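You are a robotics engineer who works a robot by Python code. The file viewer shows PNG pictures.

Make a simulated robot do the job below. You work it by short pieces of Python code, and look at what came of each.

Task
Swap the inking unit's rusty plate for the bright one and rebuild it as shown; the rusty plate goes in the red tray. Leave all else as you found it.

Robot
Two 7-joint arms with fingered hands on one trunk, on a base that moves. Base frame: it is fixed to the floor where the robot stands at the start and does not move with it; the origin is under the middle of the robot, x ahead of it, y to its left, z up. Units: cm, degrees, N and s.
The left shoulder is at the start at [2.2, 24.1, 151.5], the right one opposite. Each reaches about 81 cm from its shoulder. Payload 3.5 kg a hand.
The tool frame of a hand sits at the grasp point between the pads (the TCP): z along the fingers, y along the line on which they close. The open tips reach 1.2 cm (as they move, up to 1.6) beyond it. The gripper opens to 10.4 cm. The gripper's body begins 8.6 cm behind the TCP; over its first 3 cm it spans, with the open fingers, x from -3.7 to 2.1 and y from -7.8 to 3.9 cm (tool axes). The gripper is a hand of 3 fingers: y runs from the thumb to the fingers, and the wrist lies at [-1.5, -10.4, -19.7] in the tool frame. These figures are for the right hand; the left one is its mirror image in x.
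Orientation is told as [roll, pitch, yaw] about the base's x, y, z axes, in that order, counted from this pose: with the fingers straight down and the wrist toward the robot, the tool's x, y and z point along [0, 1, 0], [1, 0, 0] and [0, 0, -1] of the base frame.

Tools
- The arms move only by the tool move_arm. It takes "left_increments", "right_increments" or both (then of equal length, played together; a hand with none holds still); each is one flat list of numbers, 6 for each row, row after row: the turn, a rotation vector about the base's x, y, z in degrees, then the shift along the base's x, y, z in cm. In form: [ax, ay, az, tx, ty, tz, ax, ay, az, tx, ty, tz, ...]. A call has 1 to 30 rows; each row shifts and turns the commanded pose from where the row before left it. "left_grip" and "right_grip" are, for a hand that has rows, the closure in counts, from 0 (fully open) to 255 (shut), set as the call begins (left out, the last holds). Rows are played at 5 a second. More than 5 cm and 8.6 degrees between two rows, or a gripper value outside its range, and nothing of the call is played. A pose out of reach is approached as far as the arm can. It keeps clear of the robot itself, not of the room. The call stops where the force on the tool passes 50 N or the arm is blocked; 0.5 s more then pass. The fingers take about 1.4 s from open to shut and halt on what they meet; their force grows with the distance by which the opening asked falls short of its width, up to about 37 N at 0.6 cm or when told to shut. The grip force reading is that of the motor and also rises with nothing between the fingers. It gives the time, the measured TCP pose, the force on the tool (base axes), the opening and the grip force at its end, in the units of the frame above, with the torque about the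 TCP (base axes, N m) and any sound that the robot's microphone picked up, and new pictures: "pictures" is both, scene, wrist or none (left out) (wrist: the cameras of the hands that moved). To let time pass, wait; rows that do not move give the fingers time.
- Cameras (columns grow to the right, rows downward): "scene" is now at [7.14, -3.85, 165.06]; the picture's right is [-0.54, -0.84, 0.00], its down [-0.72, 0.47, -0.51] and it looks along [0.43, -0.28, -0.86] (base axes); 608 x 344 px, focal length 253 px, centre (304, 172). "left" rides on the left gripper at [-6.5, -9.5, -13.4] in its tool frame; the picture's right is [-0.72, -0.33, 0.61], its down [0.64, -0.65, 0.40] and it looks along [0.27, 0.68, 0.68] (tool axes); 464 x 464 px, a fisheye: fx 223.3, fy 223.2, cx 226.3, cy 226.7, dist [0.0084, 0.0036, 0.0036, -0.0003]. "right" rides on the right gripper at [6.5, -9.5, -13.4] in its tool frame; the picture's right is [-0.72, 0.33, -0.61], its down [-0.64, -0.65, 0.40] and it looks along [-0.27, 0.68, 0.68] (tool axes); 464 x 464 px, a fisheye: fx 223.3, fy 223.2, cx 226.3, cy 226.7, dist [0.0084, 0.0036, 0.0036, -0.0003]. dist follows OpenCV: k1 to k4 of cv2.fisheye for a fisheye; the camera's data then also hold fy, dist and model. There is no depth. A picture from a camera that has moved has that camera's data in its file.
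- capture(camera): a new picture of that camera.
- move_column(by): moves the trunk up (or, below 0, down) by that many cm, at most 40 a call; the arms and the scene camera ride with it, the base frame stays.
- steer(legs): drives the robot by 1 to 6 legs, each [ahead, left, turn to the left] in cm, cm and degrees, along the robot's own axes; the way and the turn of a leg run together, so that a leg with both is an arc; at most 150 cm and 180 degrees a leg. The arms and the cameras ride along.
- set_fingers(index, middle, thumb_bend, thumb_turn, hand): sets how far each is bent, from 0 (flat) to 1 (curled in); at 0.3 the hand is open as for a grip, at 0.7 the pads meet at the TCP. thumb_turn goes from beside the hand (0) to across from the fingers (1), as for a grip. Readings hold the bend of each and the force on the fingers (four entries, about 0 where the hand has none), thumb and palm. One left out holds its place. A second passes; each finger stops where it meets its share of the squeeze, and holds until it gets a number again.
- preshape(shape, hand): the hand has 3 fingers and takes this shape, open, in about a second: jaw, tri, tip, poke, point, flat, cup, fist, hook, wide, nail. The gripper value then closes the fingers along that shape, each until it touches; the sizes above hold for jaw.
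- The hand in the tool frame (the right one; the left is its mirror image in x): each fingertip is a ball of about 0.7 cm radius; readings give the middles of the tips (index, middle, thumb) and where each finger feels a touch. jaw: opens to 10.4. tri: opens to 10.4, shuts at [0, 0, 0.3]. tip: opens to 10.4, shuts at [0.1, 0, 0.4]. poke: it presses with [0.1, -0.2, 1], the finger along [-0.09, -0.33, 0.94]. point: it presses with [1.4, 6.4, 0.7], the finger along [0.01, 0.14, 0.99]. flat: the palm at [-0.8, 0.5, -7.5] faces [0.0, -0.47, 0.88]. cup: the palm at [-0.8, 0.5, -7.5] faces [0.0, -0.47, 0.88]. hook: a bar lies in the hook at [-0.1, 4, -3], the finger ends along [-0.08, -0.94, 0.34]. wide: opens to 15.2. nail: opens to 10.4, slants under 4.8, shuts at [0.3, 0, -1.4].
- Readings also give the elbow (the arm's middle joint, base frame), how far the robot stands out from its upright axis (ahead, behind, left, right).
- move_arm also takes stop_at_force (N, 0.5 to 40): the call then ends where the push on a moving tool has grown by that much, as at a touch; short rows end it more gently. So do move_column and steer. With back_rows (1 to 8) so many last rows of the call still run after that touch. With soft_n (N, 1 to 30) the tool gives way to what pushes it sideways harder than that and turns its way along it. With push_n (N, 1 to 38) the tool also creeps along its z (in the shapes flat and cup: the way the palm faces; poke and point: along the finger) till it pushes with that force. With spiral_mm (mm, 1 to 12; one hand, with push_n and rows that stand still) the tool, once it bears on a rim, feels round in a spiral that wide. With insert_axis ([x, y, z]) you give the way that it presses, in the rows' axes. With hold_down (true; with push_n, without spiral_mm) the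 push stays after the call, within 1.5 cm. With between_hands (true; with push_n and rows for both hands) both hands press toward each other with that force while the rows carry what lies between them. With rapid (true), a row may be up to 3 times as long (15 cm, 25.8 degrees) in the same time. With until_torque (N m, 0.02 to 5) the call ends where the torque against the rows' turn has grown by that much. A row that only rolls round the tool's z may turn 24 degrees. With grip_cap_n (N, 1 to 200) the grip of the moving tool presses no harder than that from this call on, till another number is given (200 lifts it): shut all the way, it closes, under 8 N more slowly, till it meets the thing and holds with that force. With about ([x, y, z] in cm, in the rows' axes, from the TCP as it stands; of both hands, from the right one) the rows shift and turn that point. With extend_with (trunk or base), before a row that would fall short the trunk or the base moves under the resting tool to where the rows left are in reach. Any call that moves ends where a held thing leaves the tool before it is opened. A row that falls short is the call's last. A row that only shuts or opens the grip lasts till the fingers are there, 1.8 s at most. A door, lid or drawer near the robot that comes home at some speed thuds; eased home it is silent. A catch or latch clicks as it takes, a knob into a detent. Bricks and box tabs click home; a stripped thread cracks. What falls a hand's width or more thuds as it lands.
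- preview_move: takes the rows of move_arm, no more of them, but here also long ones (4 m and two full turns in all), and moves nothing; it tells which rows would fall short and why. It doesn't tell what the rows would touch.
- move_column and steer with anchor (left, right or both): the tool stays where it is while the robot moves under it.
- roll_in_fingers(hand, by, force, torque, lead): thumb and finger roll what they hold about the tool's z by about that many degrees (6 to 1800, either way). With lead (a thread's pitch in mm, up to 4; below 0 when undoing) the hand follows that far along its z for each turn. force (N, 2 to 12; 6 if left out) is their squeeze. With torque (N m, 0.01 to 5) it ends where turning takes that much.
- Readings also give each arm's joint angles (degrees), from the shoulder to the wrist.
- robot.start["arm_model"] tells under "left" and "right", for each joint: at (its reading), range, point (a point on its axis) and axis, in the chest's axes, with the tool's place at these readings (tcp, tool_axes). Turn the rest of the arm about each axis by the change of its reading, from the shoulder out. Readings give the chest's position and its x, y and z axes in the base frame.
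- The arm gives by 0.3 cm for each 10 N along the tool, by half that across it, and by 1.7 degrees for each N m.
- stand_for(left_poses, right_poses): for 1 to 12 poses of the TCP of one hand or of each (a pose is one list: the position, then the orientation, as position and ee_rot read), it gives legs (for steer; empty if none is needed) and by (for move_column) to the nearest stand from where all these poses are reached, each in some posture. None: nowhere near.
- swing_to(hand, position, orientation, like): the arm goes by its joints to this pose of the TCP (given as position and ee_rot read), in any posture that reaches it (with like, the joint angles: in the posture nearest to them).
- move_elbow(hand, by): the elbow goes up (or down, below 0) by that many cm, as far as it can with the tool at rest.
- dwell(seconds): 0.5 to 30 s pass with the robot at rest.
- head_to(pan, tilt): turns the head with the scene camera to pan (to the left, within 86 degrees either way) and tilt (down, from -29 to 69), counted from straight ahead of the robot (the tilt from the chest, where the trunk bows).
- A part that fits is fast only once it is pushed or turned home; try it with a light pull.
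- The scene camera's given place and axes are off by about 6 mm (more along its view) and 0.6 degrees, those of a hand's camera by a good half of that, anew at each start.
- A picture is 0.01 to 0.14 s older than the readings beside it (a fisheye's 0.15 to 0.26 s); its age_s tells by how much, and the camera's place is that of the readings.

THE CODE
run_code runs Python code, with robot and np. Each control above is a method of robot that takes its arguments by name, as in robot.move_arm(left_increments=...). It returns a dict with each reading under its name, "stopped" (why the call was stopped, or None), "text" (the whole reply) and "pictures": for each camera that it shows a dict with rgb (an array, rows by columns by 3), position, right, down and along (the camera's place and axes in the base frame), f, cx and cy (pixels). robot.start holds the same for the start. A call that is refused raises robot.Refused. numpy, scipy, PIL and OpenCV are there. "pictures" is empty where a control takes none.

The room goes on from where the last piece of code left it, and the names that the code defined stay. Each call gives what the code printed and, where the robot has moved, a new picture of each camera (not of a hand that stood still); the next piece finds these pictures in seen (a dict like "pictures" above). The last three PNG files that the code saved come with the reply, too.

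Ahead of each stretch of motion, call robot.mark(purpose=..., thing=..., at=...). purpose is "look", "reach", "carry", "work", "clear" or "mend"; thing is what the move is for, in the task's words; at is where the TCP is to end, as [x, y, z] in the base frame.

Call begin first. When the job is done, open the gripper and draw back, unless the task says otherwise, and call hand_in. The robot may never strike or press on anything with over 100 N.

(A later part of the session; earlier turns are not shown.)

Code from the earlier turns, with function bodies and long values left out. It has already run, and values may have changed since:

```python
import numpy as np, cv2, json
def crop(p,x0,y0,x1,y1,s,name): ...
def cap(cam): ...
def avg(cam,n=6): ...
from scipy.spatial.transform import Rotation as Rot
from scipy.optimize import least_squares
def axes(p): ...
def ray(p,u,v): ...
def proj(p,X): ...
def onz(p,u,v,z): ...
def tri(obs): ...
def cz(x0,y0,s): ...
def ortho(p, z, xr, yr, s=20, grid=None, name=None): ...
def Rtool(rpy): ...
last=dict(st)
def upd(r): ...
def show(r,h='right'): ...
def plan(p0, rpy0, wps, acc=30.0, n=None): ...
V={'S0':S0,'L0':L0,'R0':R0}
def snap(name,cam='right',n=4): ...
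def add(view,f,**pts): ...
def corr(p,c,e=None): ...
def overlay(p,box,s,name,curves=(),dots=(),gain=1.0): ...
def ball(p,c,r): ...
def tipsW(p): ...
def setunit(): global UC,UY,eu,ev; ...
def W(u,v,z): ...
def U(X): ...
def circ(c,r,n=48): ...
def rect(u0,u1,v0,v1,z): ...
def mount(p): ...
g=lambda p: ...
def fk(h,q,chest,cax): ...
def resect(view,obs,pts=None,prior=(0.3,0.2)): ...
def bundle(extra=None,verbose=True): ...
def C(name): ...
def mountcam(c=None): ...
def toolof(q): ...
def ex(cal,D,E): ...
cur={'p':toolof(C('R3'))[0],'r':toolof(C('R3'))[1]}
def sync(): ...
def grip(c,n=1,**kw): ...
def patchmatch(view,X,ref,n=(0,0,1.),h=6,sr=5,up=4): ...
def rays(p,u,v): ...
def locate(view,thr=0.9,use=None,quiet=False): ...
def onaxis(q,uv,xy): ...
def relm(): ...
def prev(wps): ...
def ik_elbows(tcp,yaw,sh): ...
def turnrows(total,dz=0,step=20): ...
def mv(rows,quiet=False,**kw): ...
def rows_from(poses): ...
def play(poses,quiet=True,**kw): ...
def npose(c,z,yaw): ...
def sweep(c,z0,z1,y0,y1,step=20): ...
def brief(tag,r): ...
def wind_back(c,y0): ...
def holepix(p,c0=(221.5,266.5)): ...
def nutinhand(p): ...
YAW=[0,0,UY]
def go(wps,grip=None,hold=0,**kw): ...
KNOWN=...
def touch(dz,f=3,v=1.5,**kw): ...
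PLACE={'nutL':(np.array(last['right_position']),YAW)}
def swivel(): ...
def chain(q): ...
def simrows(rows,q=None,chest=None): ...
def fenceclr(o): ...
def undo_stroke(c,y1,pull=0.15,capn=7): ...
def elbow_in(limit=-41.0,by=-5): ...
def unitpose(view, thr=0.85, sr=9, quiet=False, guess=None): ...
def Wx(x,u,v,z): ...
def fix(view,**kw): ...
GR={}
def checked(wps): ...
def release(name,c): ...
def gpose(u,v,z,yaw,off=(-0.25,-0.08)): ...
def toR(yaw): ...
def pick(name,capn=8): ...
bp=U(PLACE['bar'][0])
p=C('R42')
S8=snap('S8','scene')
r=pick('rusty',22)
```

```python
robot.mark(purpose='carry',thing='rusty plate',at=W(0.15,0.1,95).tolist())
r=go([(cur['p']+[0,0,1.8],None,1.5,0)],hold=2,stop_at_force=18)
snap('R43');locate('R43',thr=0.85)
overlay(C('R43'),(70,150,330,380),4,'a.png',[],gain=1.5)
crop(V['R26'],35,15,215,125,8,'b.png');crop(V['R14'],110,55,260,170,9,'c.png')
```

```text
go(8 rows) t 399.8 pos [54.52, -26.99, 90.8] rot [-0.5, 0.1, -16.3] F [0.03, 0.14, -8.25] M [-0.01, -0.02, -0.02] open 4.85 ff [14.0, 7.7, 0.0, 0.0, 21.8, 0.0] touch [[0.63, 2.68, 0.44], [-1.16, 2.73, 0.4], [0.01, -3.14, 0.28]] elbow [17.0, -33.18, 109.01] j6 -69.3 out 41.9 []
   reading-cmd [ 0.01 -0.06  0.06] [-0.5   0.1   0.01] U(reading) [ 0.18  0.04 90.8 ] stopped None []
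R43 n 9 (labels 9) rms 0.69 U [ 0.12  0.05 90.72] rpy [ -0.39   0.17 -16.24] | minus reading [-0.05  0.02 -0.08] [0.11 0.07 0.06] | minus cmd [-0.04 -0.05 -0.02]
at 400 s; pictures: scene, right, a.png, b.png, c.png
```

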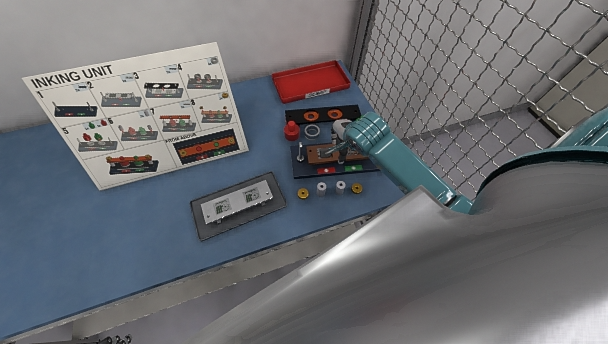

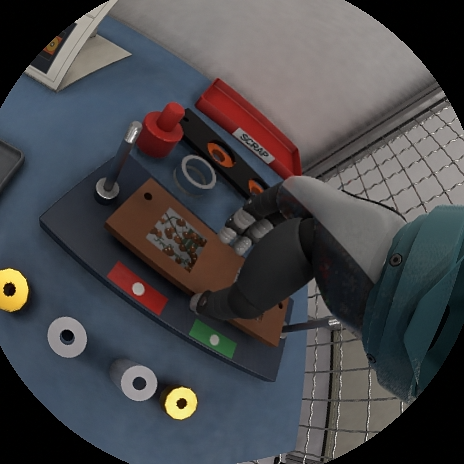

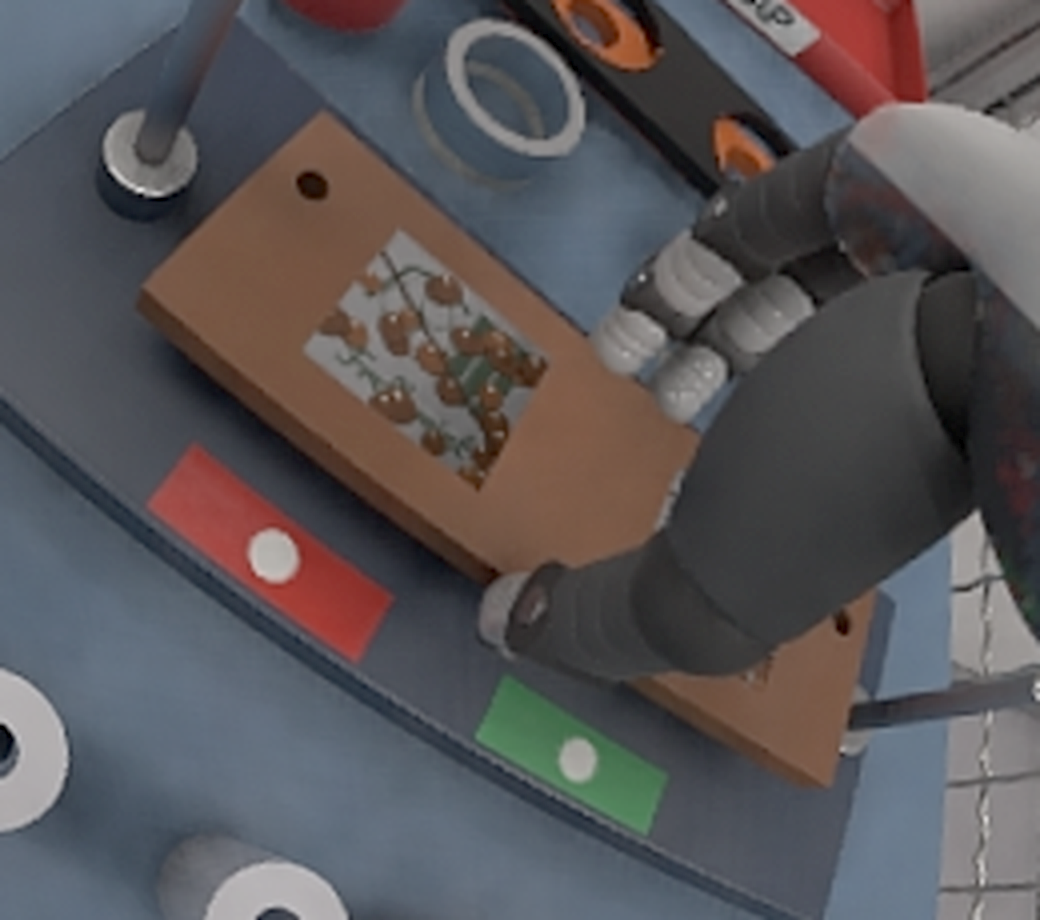

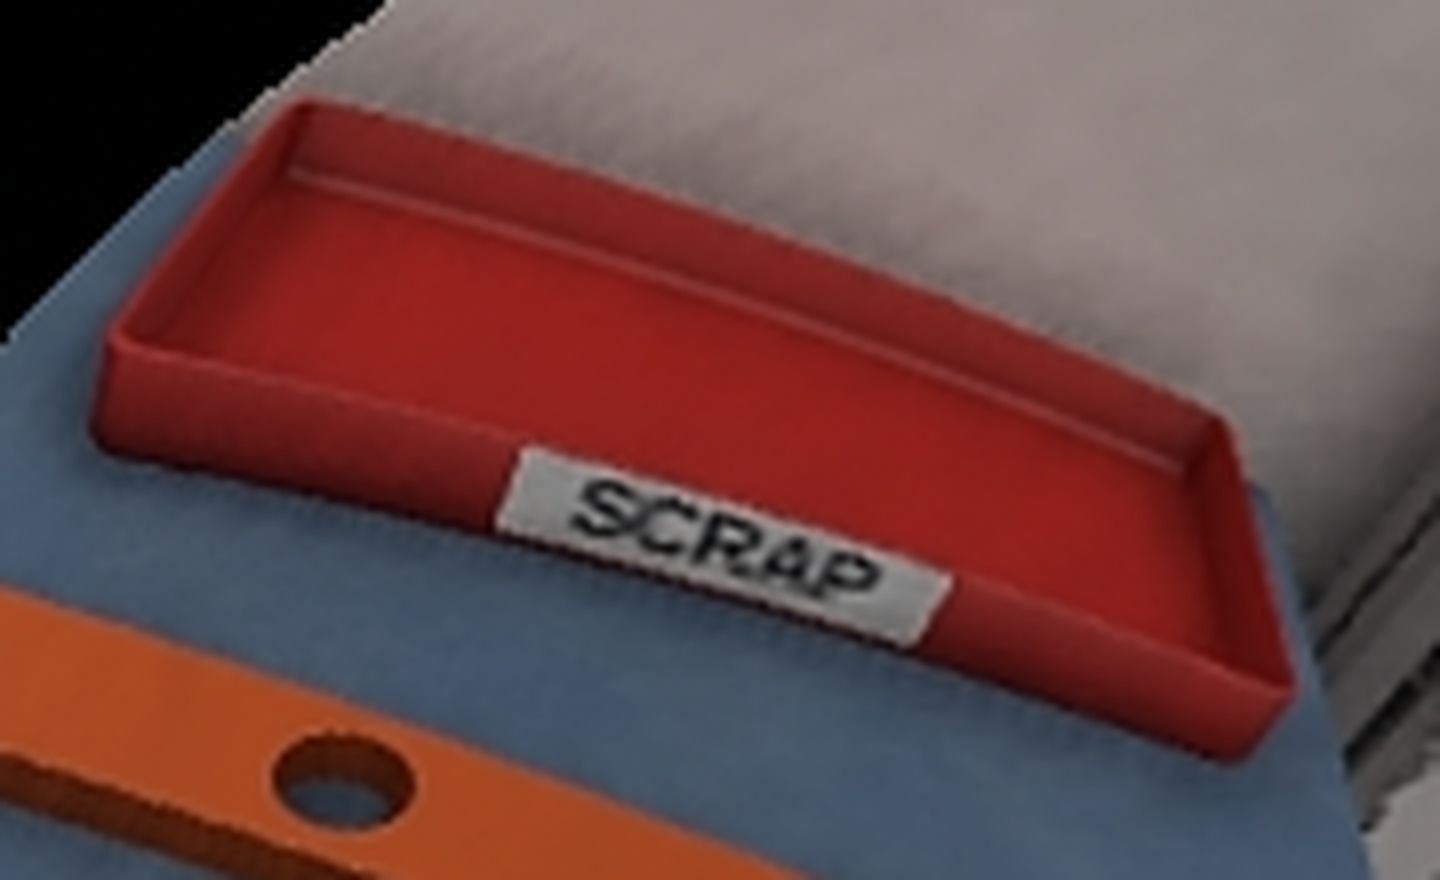

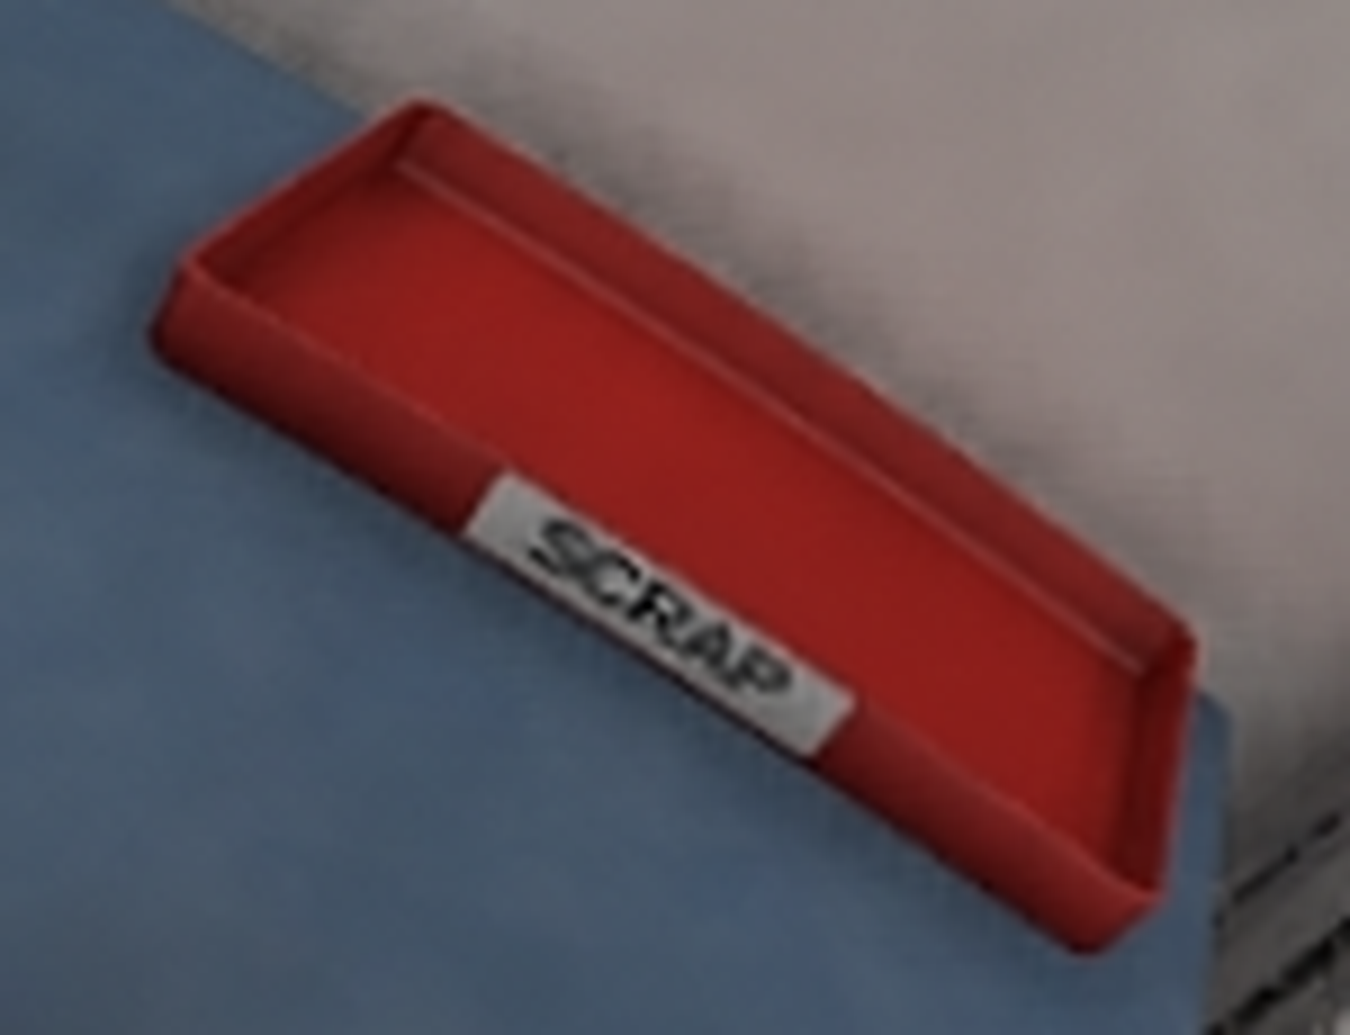

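```python
a=cz(35,15,8);b=cz(110,55,9);s_=cz(150,65,6)
TR={}
for k,o in {'FLtop':[('R26',a(108,332)),('R14',b(186,260)),('S0',s_(512,300))],'FRtop':[('R26',a(1298,692)),('R14',b(1165,905)),('S0',s_(848,178))],'BLtop':[('R26',a(302,95)),('R14',b(425,96)),('S0',s_(439,175))],'BRtop':[('R26',a(1230,412)),('R14',b(1200,630)),('S0',s_(765,64))],'BLfloor':[('R26',a(290,175)),('R14',b(398,165)),('S0',s_(450,200))]}.items():
    X,e=tri([(C(v),uv) for v,uv in o]);TR[k]=X;print(k,X,e)
TC=np.mean([TR[k] for k in ('FLtop','FRtop','BLtop','BRtop')],0);d=TR['FLtop']-TR['FRtop']+TR['BLtop']-TR['BRtop'];TY=-np.degrees(np.arctan2(d[0],d[1]));print(TC,TY)
p0=cur['p']
for tx in (TC[0],TC[0]-0.8):
    print(robot.preview_move(right_increments=[0,0,0,0,0,4.5, 0,0,TY-UY,tx-p0[0],TC[1]+1.5-p0[1],0, 0,0,0,0,0,87.6-p0[2]-4.5])['text'].split('\n')[0])
print(last['trunk travel left (down, up)'],last['left_position'])
```

```text
FLtop [ 81.94 -20.36  88.87] [array([-0.3, -0.1]), array([ 0.6, -0. ]), array([-0. ,  0.2])]
FRtop [ 79.57 -45.27  89.28] [array([0.2, 0.1]), array([-0.1, -0. ]), array([-0.1, -0. ])]
BLtop [ 95.97 -21.18  88.53] [array([-0.6, -0.2]), array([0.7, 0.2]), array([-0. ,  0.1])]
BRtop [ 93.36 -46.39  89.09] [array([-0.2,  0.1]), array([0.5, 0.1]), array([-0.1,  0.1])]
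BLfloor [ 95.77 -21.45  86.45] [array([-1.1,  0.1]), array([0.2, 0.2]), array([ 0.2, -0.3])]
[ 87.71 -33.3   88.94] -5.6871614558463275
right hand would fall short: row 2, 3 (row 2: the arm is stretched; short by 6.6 cm and 3.0 degrees; the last pose is in reach with the trunk moved by -30.0 cm; with extend_with the robot looks for a place from which the rows are in reach)
right hand would fall short: row 2, 3 (row 2: the arm is stretched; short by 5.8 cm and 2.0 degrees; the last pose is in reach with the trunk moved by -25.0 cm; with extend_with the robot looks for a place from which the rows are in reach)
[-46.2, 29.2] [24.87, 32.72, 87.55]
at 400 s; pictures: scene
```

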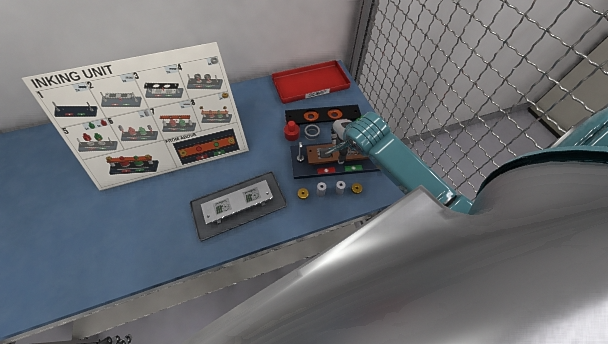

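```python
TYAW=[0,0,-5]
robot.mark(purpose='carry',thing='rusty plate',at=[87.4,-32.3,87.7])
wps=[(np.r_[cur['p'][:2],95.5],YAW,6,2),(W(10,1.2,95.5),YAW,11,2),([79,-31.5,94],[0,0,-8],11,0)]
r=go(checked(wps),hold=2)
snap('R44')
o=simrows([[0,-0.4,0,-0.22,-0.04,1.0]]*22);o[:,0]+=0.22*np.arange(1,23);o[:,2]-=np.arange(1,23);print(o[::3,:3]);print(swivel())
overlay(C('R44'),(70,120,330,380),4,'a.png',[],gain=1.3)
S9=snap('S9','scene');crop(S9,280,110,400,200,9,'c.png')
```

```text
fence clearance 12.8 every row is in reach
go(18 rows) t 401.6 pos [59.38, -27.73, 96.11] rot [-0.5, 0.0, -16.3] F [1.0, 0.3, 0.0] M [-0.02, -0.02, 0.0] open 1.69 ff [0.1, 0.0, 0.0, 0.0, 0.1, 0.0] touch None elbow [22.77, -33.47, 109.05] j6 -77.6 out 43.1 []
   reading-cmd [-19.62   3.77   2.11] [-0.5  0.  -8.3] U(reading) [ 5.05  0.7  96.11] stopped stopped in row 8 (right hand): the held thing left the tool; the commanded pose is now the measured one [('stopped in row 8 (right hand)', 'the held thing left the tool; the commanded pose is now the measured one')]
   synced to reading
[[ 22.78 -33.76 108.43]
 [ 23.35 -34.39 105.71]
 [ 24.2  -34.96 103.02]
 [ 25.33 -35.47 100.39]
 [ 26.79 -35.94  97.83]
 [ 28.57 -36.35  95.38]
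 [ 30.7  -36.7   93.11]
 [ 33.17 -37.01  91.06]]
(array([ 17.22, -21.59, 136.66]), np.float64(29.69103499857497), np.float64(-0.6996082298584226))
at 402 s; pictures: scene, right, a.png, c.png
```

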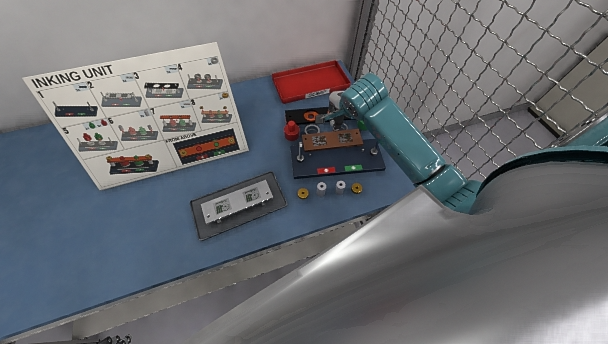

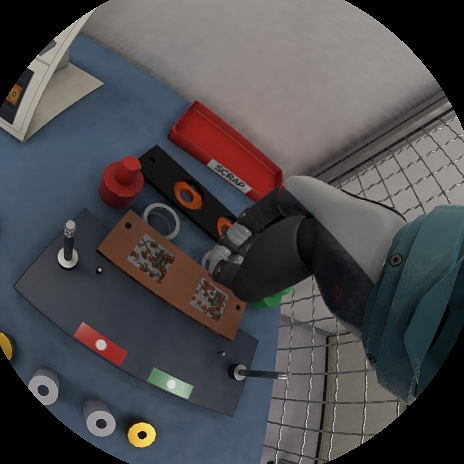

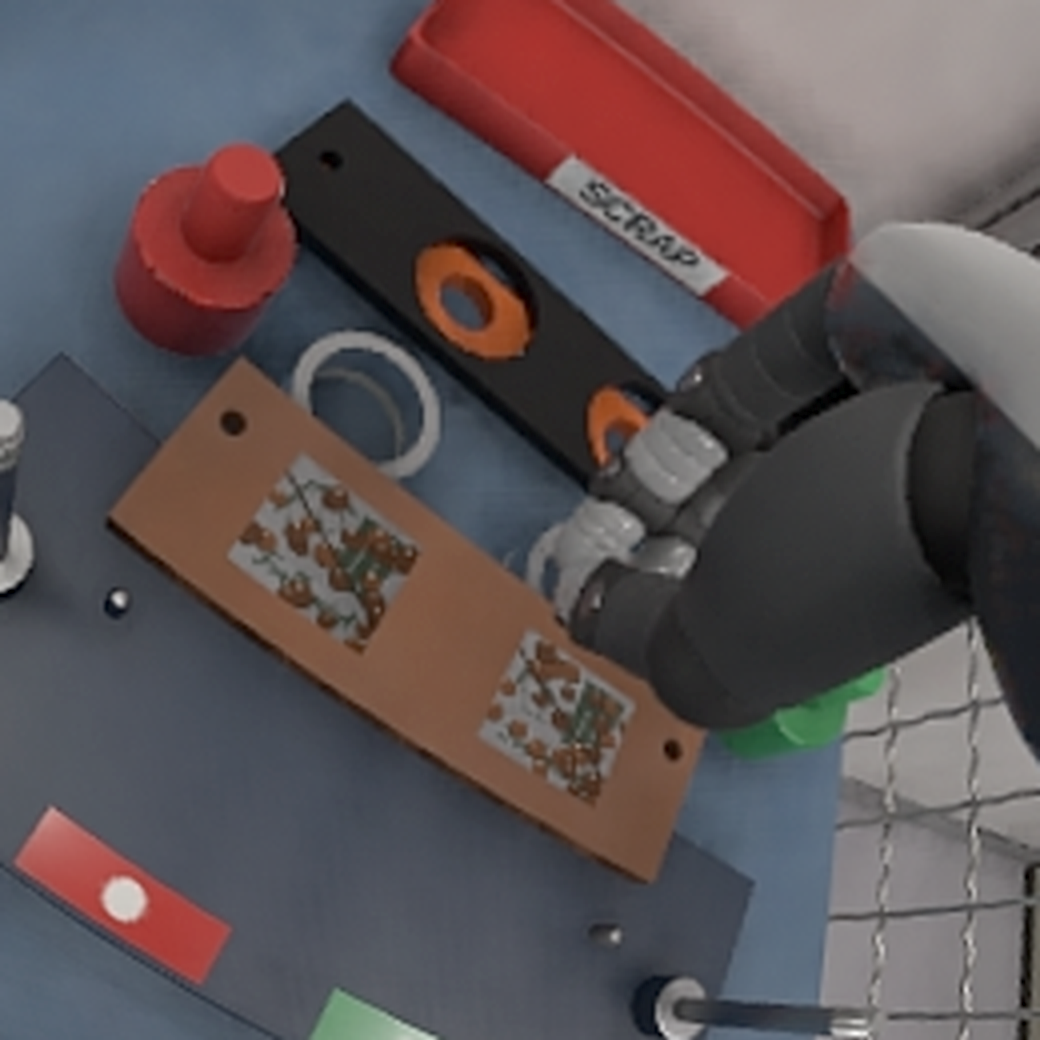

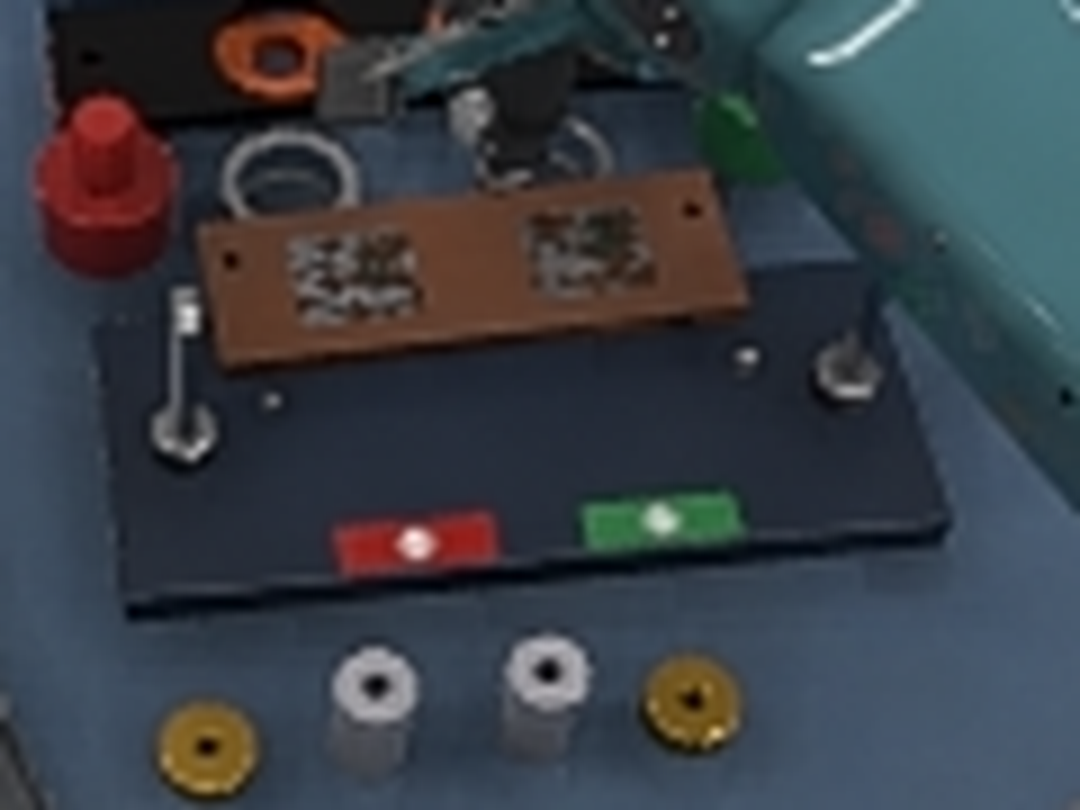

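```python
r=upd(robot.dwell(seconds=0.5));print([(k,r[k]) for k in r if k not in KNOWN])
snap('R45');fix('R45',thr=0.8)
S10=snap('S10','scene')
overlay(C('R45'),(60,150,310,390),6,'a.png',[circ(W(0,v,88.95),1.0) for v in (10.97,-10.97)]+[rect(-5.3,5.3,-13.4,13.4,87.8),circ(W(1.2,8,87.8),0.25),circ(W(1.2,-8,87.8),0.25)],gain=1.4)
crop(S10,280,100,400,200,9,'c.png')
```

```text
[]
R45 n 10 (labels 9) rms 1.31 U [ 5.08  0.71 95.94] rpy [ -0.48   0.11 -16.32] | minus reading [-0.04 -0.05  0.09] [ 0.02  0.01 -0.02] | minus cmd [ 0.03 -0.   -0.17]
at 403 s; pictures: scene, right, a.png, c.png
```

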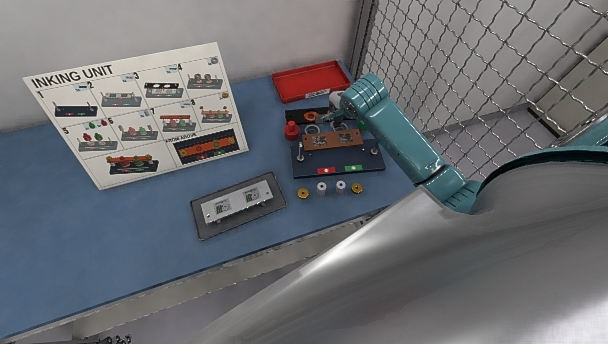

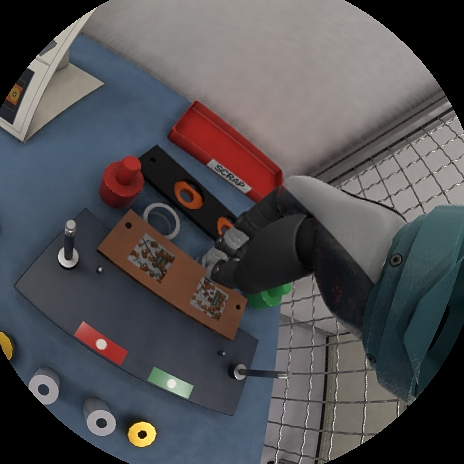

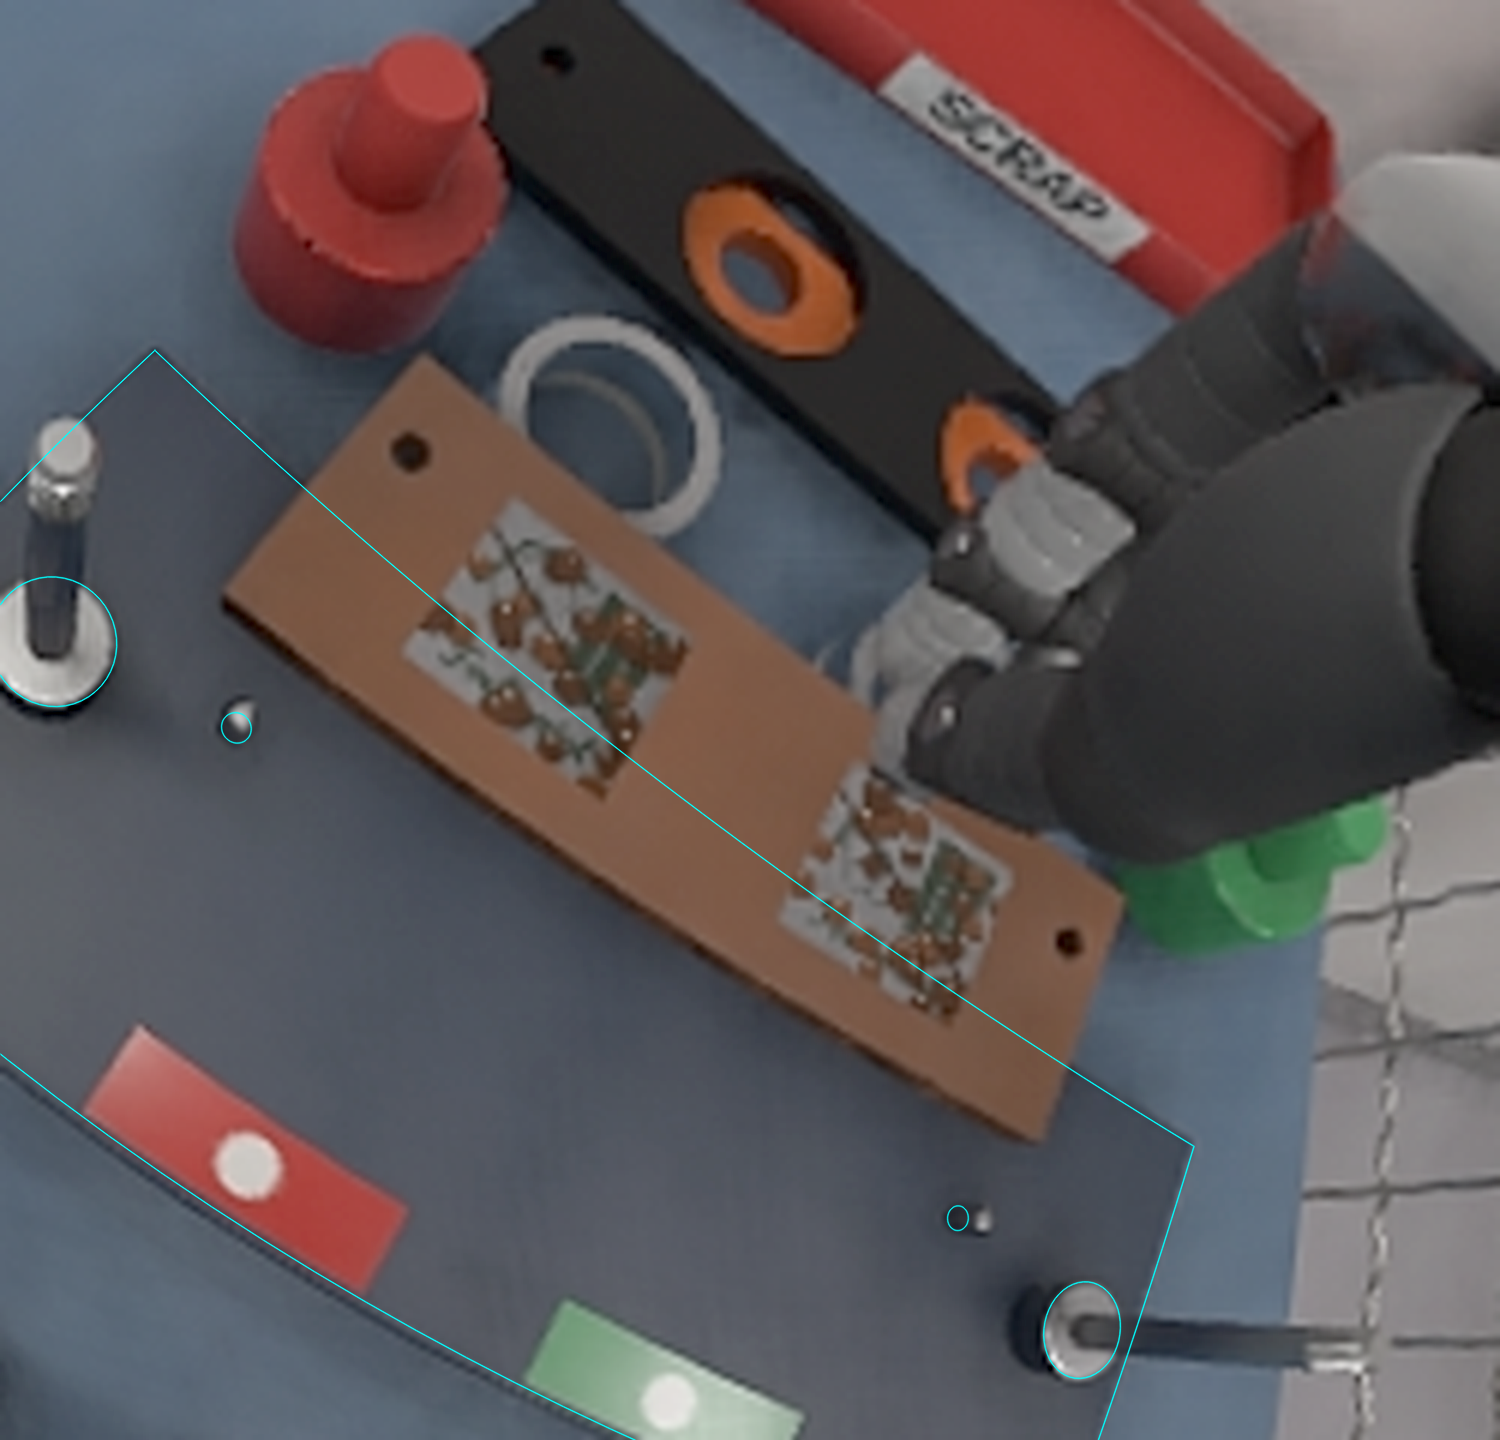

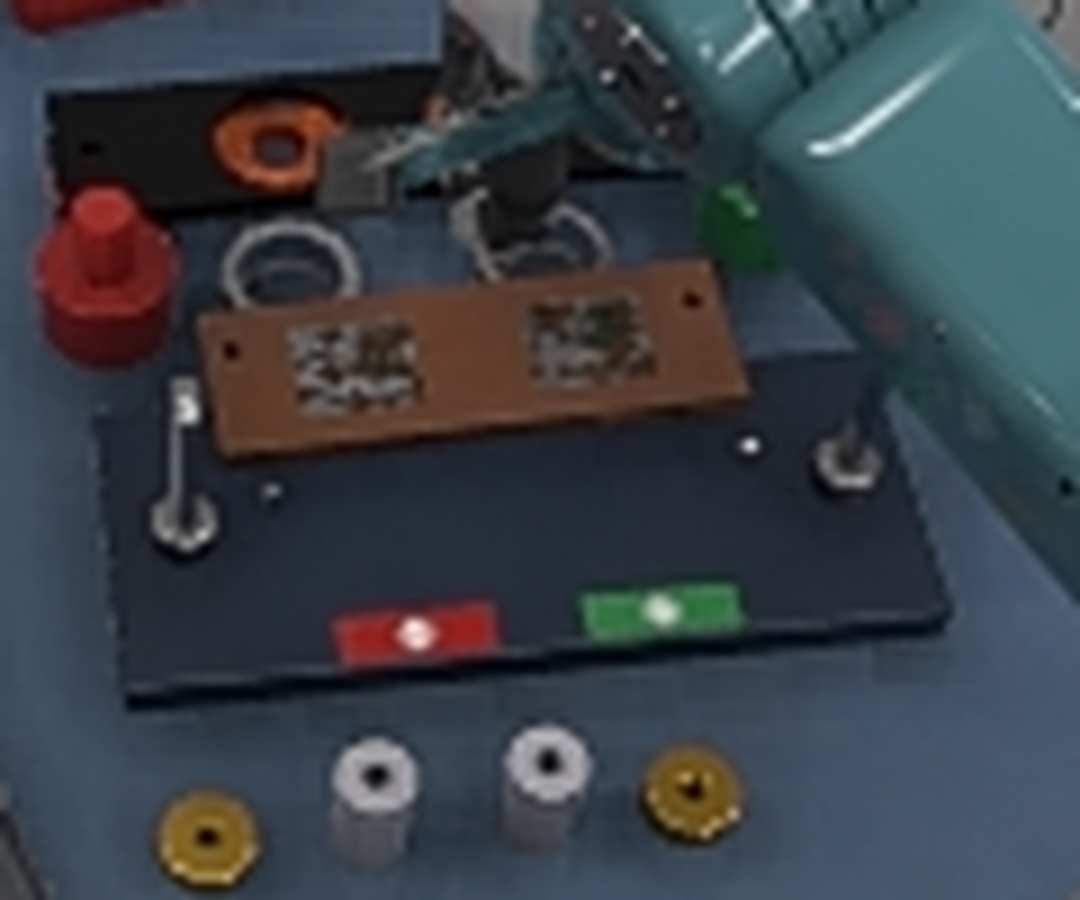

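```python
PM={'FL':(-3,9,0),'BL':(3,9,0),'BR':(3,-9,0),'FR':(-3,-9,0),'hL':(1.2,8,0),'hR':(1.2,-8,0)}
def fitpose(obs,model,x0,prior=None):
    # obs: list of (cam, key, uv); x = u,v,z,rx,ry,rz (unit frame)
    Ru=Rot.from_euler('z',UY,degrees=True)
    def pts(x,k): return W(*x[:3])+(Ru*Rot.from_euler('xyz',x[3:],degrees=True)).apply(model[k])
    def f(x):
        res=[(proj(q,pts(x,k))-uv)/0.3 for q,k,uv in obs]
        if prior is not None: res.append((x-x0)/np.array(prior))
        return np.concatenate(res)
    s=least_squares(f,np.array(x0,float));sd=np.sqrt(np.diag(np.linalg.inv(s.jac.T@s.jac)))
    print('pose',s.x,'sd',sd,'res px',(s.fun[:2*len(obs)]*0.3).round(1));return s.x,pts
a=cz(60,150,6);q=C('R45')
xr,ptsr=fitpose([(q,k,a(*xy)) for k,xy in dict(FL=(222,590),BL=(425,350),BR=(1127,895),FR=(1043,1143),hL=(410,452),hR=(1069,942)).items()],PM,[5.5,0.7,88.9,0,0,0])
for k in PM: print(k,U(ptsr(xr,k)))
a=cz(70,150,5);q=C('Rg_rusty')
fitpose([(q,k,a(*xy)) for k,xy in dict(FL=(178,355),BL=(411,130),BR=(1097,732),FR=(1038,988),hL=(396,226),hR=(1048,775)).items()],PM,[0,0,88.8,0,0,0]);
q=C('R41');a=cz(40,120,4)
for nm,c in (('ringR',(341,755)),('ringG',(770,1012))): print(nm,U(onz(q,*a(*c),88.0)))
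print('ringR',U(onz(C('R45'),*cz(60,150,6)(607,428),88.0)))
```

```text
pose [ 5.78  0.62 88.84 -0.85 -0.09  1.52] sd [0.03 0.02 0.07 0.5  0.61 0.24] res px [-0.2 -0.1  0.1  0.2 -0.2 -0.5 -0.   0.5  0.2 -0.   0.  -0.1]
FL [ 2.54  9.53 88.7 ]
BL [ 8.54  9.69 88.71]
BR [ 9.01 -8.3  88.98]
FR [ 3.01 -8.46 88.97]
hL [ 6.76  8.65 88.72]
hR [ 7.19 -7.35 88.96]
pose [ 0.04  0.02 88.76 -0.12  0.66 -0.09] sd [0.03 0.02 0.04 0.31 0.4  0.2 ] res px [-0.2 -0.2  0.2  0.  -0.5 -0.7 -0.1  0.1 -0.   0.3  0.6  0.5]
ringR [10.61  6.17 88.  ]
ringG [10.51 -2.87 88.  ]
ringR [10.43  6.16 88.  ]
at 403 s; pictures: none, as the robot has not moved
```

```python
PY=[0,0,UY+1.5]
robot.mark(purpose='mend',thing='rusty plate',at=W(5.98,1.15,88.6).tolist())
r=go([(W(5.6,1.0,95.0),PY,1.2,0.4),(W(5.98,1.15,92),PY,5,1),(W(5.98,1.15,90.3),PY,5,0)],grip=78,hold=2)
snap('R46');fix('R46',thr=0.8)
p=C('R46');overlay(p,(120,180,320,380),6,'a.png',[np.array([ptsr(xr,k) for k in ('FL','BL')]),circ(W(10.5,-2.87,87.9),2.4)]+[ball(p,t,0.7) for t in tipsW(V['R46'])],gain=1.4);print([U(t) for t in tipsW(dict(V['R46'],tcp=cur['p']))])
```

```text
go(11 rows) t 405.0 pos [60.58, -27.58, 90.36] rot [-0.1, 0.0, -15.1] F [0.59, 0.35, 0.07] M [-0.05, 0.03, 0.01] open 7.16 ff [0.0, 0.0, 0.1, 0.1, 0.0, 0.0] touch None elbow [22.68, -32.68, 108.85] j6 -66.0 out 42.3 []
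   reading-cmd [ 0.18 -0.02  0.06] [-0.1   0.   -0.29] U(reading) [ 6.16  1.18 90.36] stopped None []
R46 n 9 (labels 9) rms 1.66 U [ 6.01  1.19 90.36] rpy [ -0.05   0.11 -15.02] | minus reading [-0.14  0.05 -0.  ] [0.05 0.11 0.08] | minus cmd [0.04 0.03 0.06]
[array([10.23,  1.9 , 89.95]), array([10.34,  0.17, 89.96]), array([ 1.63,  1.09, 90.07])]
at 405 s; pictures: scene, right, a.png
```

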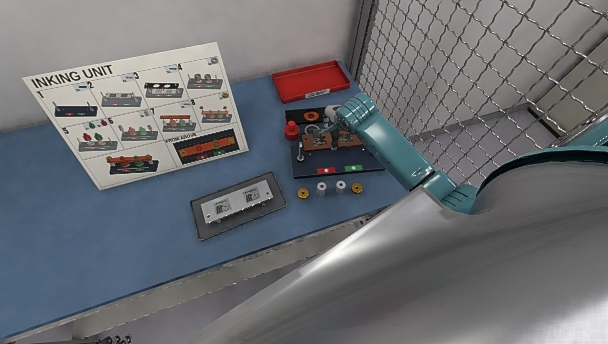

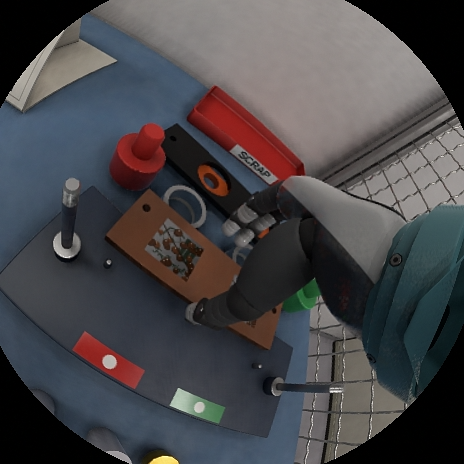

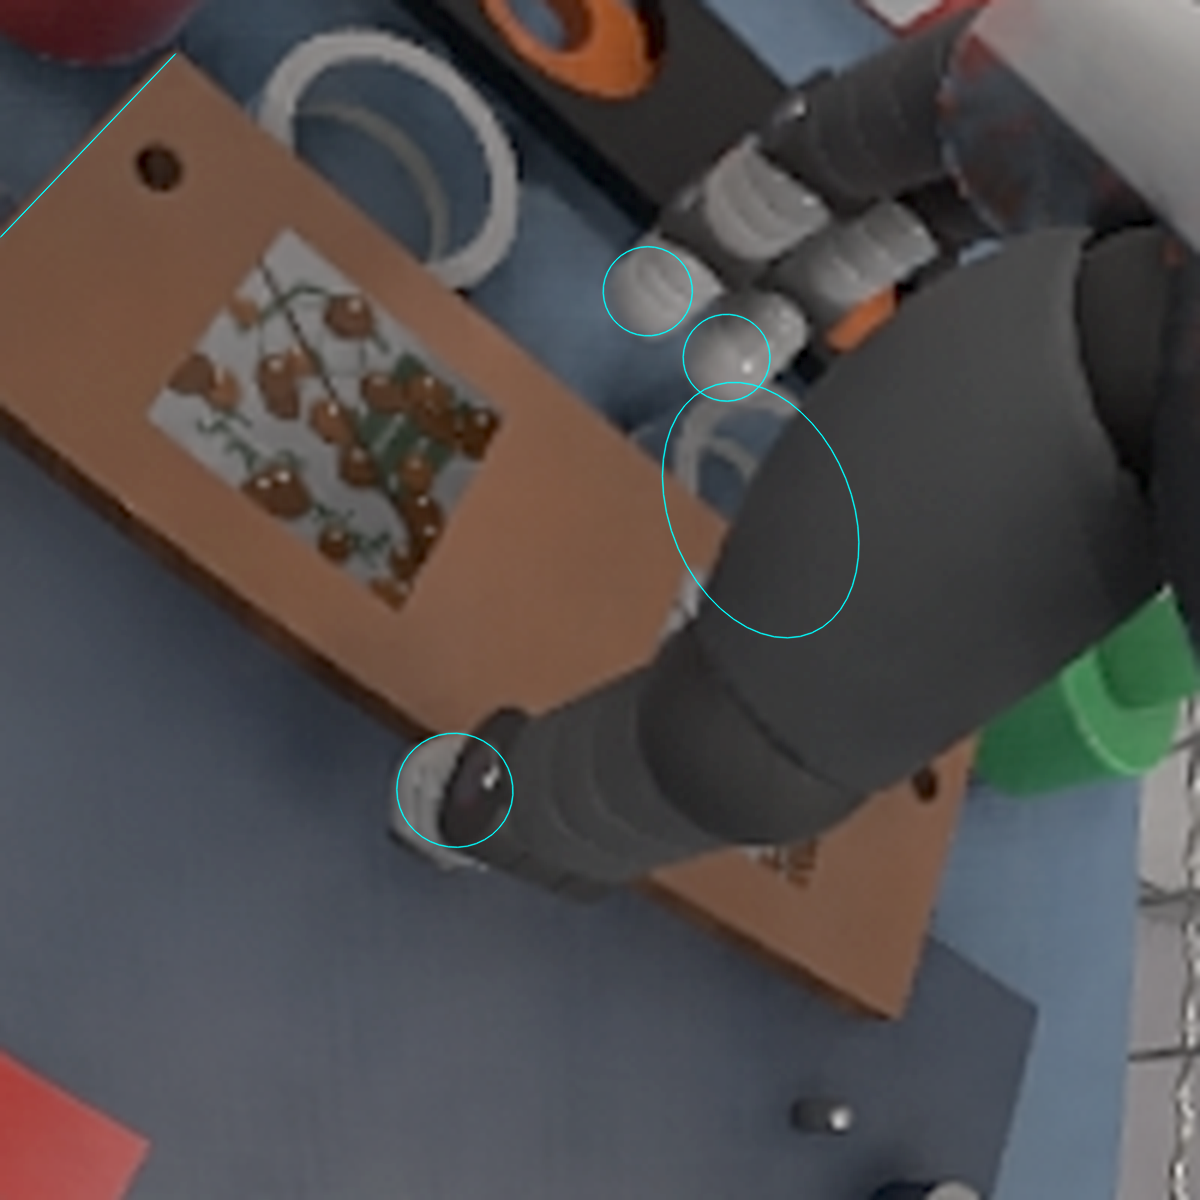

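```python
r=go([(W(5.9,1.0,89.4),PY,3,0)],grip=86)
r=touch(-1.0,3,v=1.0)
r=mv(np.zeros((5,6)),push_n=7,quiet=True);brief('press',r);print(r['right_fingertips'],r['stopped'],[(k,r[k]) for k in r if k not in KNOWN])
snap('R47');locate('R47',thr=0.8)
p=C('R47');overlay(p,(120,180,320,380),6,'a.png',[circ(W(10.5,-3.0,87.9),2.4)],gain=1.4);
```

```text
go(2 rows) t 405.8 pos [60.35, -27.65, 89.32] rot [-0.1, 0.1, -14.6] F [0.2, 0.7, -0.2] M [-0.01, 0.0, 0.01] open 6.83 ff [0.0, 0.0, 0.0, 0.0, 0.0, 0.1] touch None elbow [22.73, -32.41, 108.83] j6 -63.9 out 42.2 []
   reading-cmd [ 0.07  0.03 -0.08] [-0.1   0.1   0.21] U(reading) [ 5.96  1.05 89.32] stopped None []
touch t 407.2 pos [60.32, -27.81, 88.84] rot [-0.1, 0.2, -14.6] F [0.1, 0.1, -0.1] M [-0.01, -0.02, -0.04] open 6.83 ff [0.0, 0.0, 0.0, 0.1, 0.3, 0.0] touch [None, None, [0.4, -4.89, 1.12]] elbow [22.58, -32.29, 108.74] j6 -63.2 out 42.3 []
   stopped stopped in row 4 (right hand): the force on the tool changed by as much as was asked; the commanded pose now lies on the row's line, as far along as the tool got [('stopped in row 4 (right hand)', "the force on the tool changed by as much as was asked; the commanded pose now lies on the row's line, as far along as the tool got")]
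press t 408.5 pos [60.52, -27.71, 89.03] rot [0.0, 0.1, -14.5] F [-0.22, -0.1, 6.02] M [0.11, 0.34, 0.01] open 6.8 ff [0.0, 0.0, 0.0, 0.0, 7.7, 0.1] touch [None, None, [0.49, -4.75, 1.05]] elbow [22.58, -32.29, 108.74] j6 -62.8 out 42.3 []
[[0.68, 4.16, 0.42], [-1.18, 4.11, 0.42], [-0.03, -4.24, 0.37]] None []
R47 n 8 (labels 8) rms 1.89 U [ 6.    1.08 88.93] rpy [  0.12   0.06 -14.52] | minus reading [-0.12  0.08 -0.1 ] [ 0.12 -0.04 -0.02] | minus cmd [0.12 0.04 0.09]
at 409 s; pictures: scene, right, a.png
```

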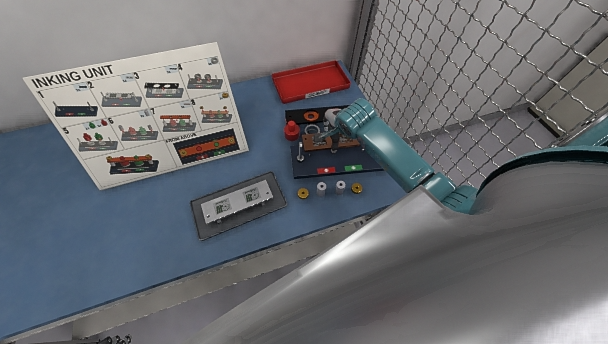

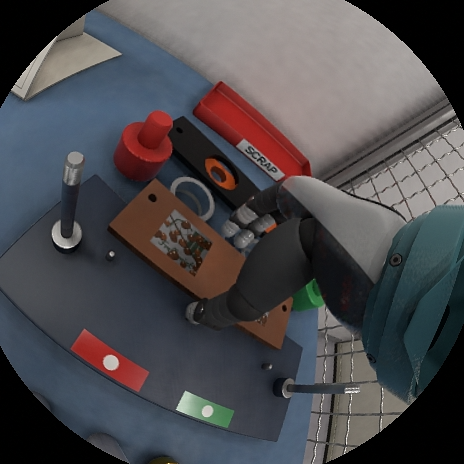

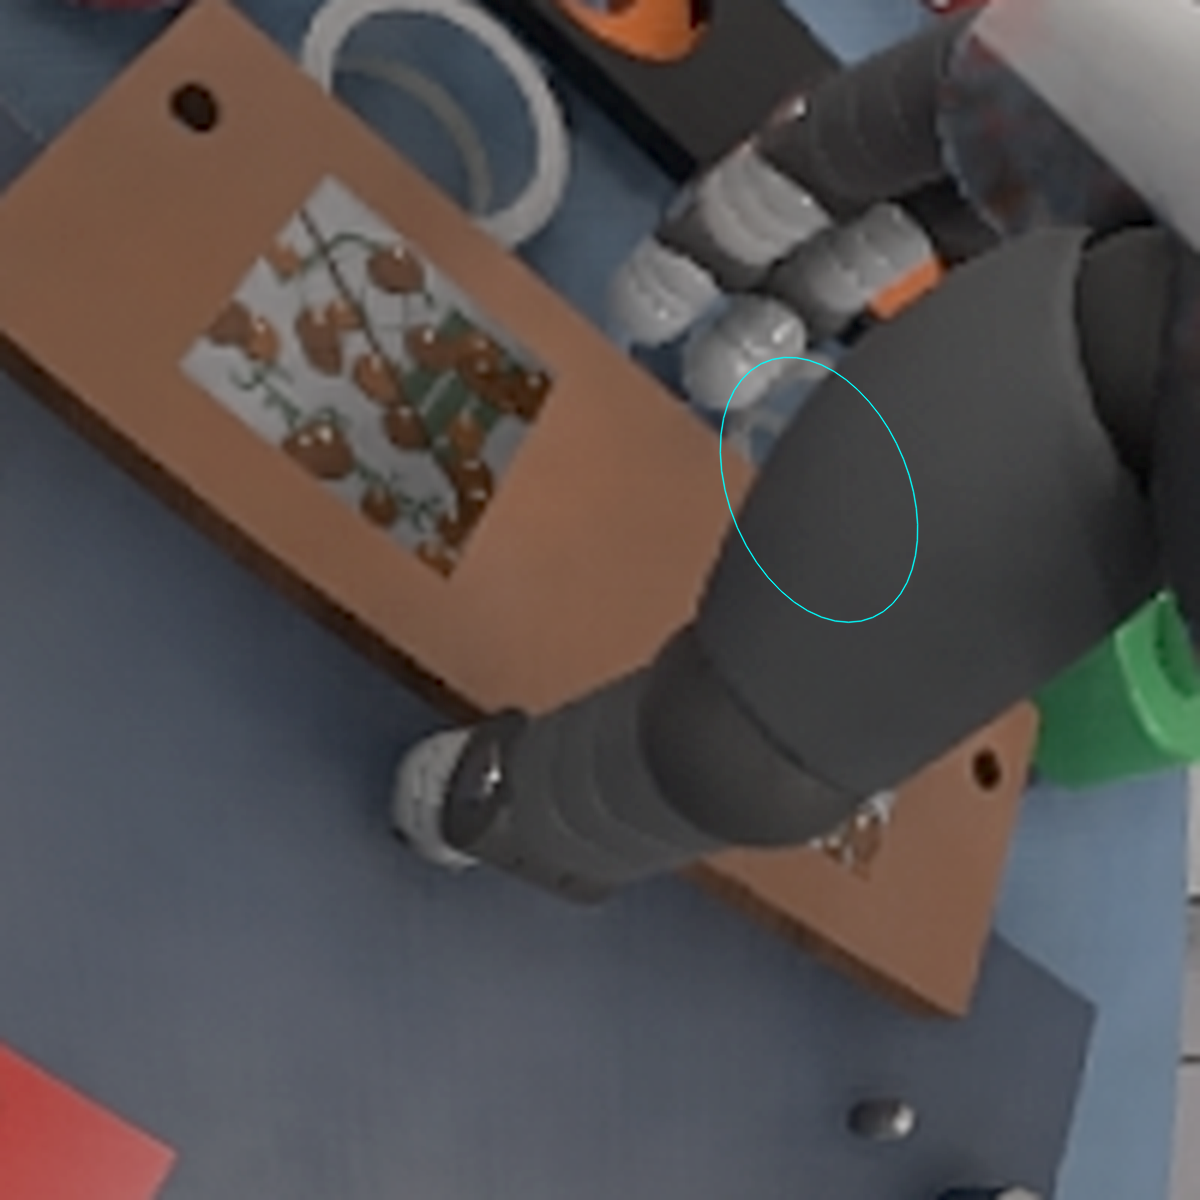

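```python
rv=np.r_[ev*1.0,0]
r=mv([np.r_[rv,0.02*eu,-0.08],np.r_[rv,0.02*eu,-0.08],np.zeros(6),np.zeros(6)],push_n=4,quiet=True);brief('tip',r)
r=mv(np.zeros((8,6)),push_n=4,right_grip=255,grip_cap_n=22,quiet=True);brief('shut',r);print(r['right_fingertips'],r['stopped'],[(k,r[k]) for k in r if k not in KNOWN])
snap('R48');t,rp=locate('R48',thr=0.8)
print([U(x) for x in t+np.array(r['right_fingertips'])@Rtool(rp).T])
overlay(C('R48'),(100,160,320,380),6,'a.png',[],gain=1.4);
```

```text
tip t 409.5 pos [60.5, -27.75, 88.79] rot [-0.2, 1.9, -14.4] F [-0.72, 0.18, 3.95] M [0.01, 0.14, 0.03] open 6.96 ff [0.0, 0.0, 0.0, 0.0, 2.8, 0.0] touch [None, None, [0.37, -4.82, 1.1]] elbow [23.12, -32.5, 108.99] j6 -64.4 out 42.3 []
shut t 411.9 pos [60.54, -27.72, 88.82] rot [0.0, 1.8, -14.7] F [-0.42, 0.43, 3.86] M [0.03, 0.08, 0.05] open 4.85 ff [13.6, 7.9, 0.0, 0.1, 25.2, 0.0] touch [[0.62, 2.52, 0.42], [-1.11, 2.52, 0.37], [0.03, -3.4, 0.41]] elbow [23.06, -32.26, 108.92] j6 -64.4 out 42.1 []
[[0.65, 2.88, 0.38], [-1.11, 3.02, 0.36], [0.03, -3.77, 0.28]] None []
R48 n 8 (labels 8) rms 1.82 U [ 5.99  1.08 88.87] rpy [  0.31   1.86 -14.57] | minus reading [-0.15  0.1   0.05] [0.31 0.06 0.13] | minus cmd [0.11 0.06 0.03]
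[array([ 8.83,  1.82, 88.4 ]), array([ 9.02,  0.07, 88.41]), array([ 2.21,  1.  , 88.72])]
at 412 s; pictures: scene, right, a.png
```

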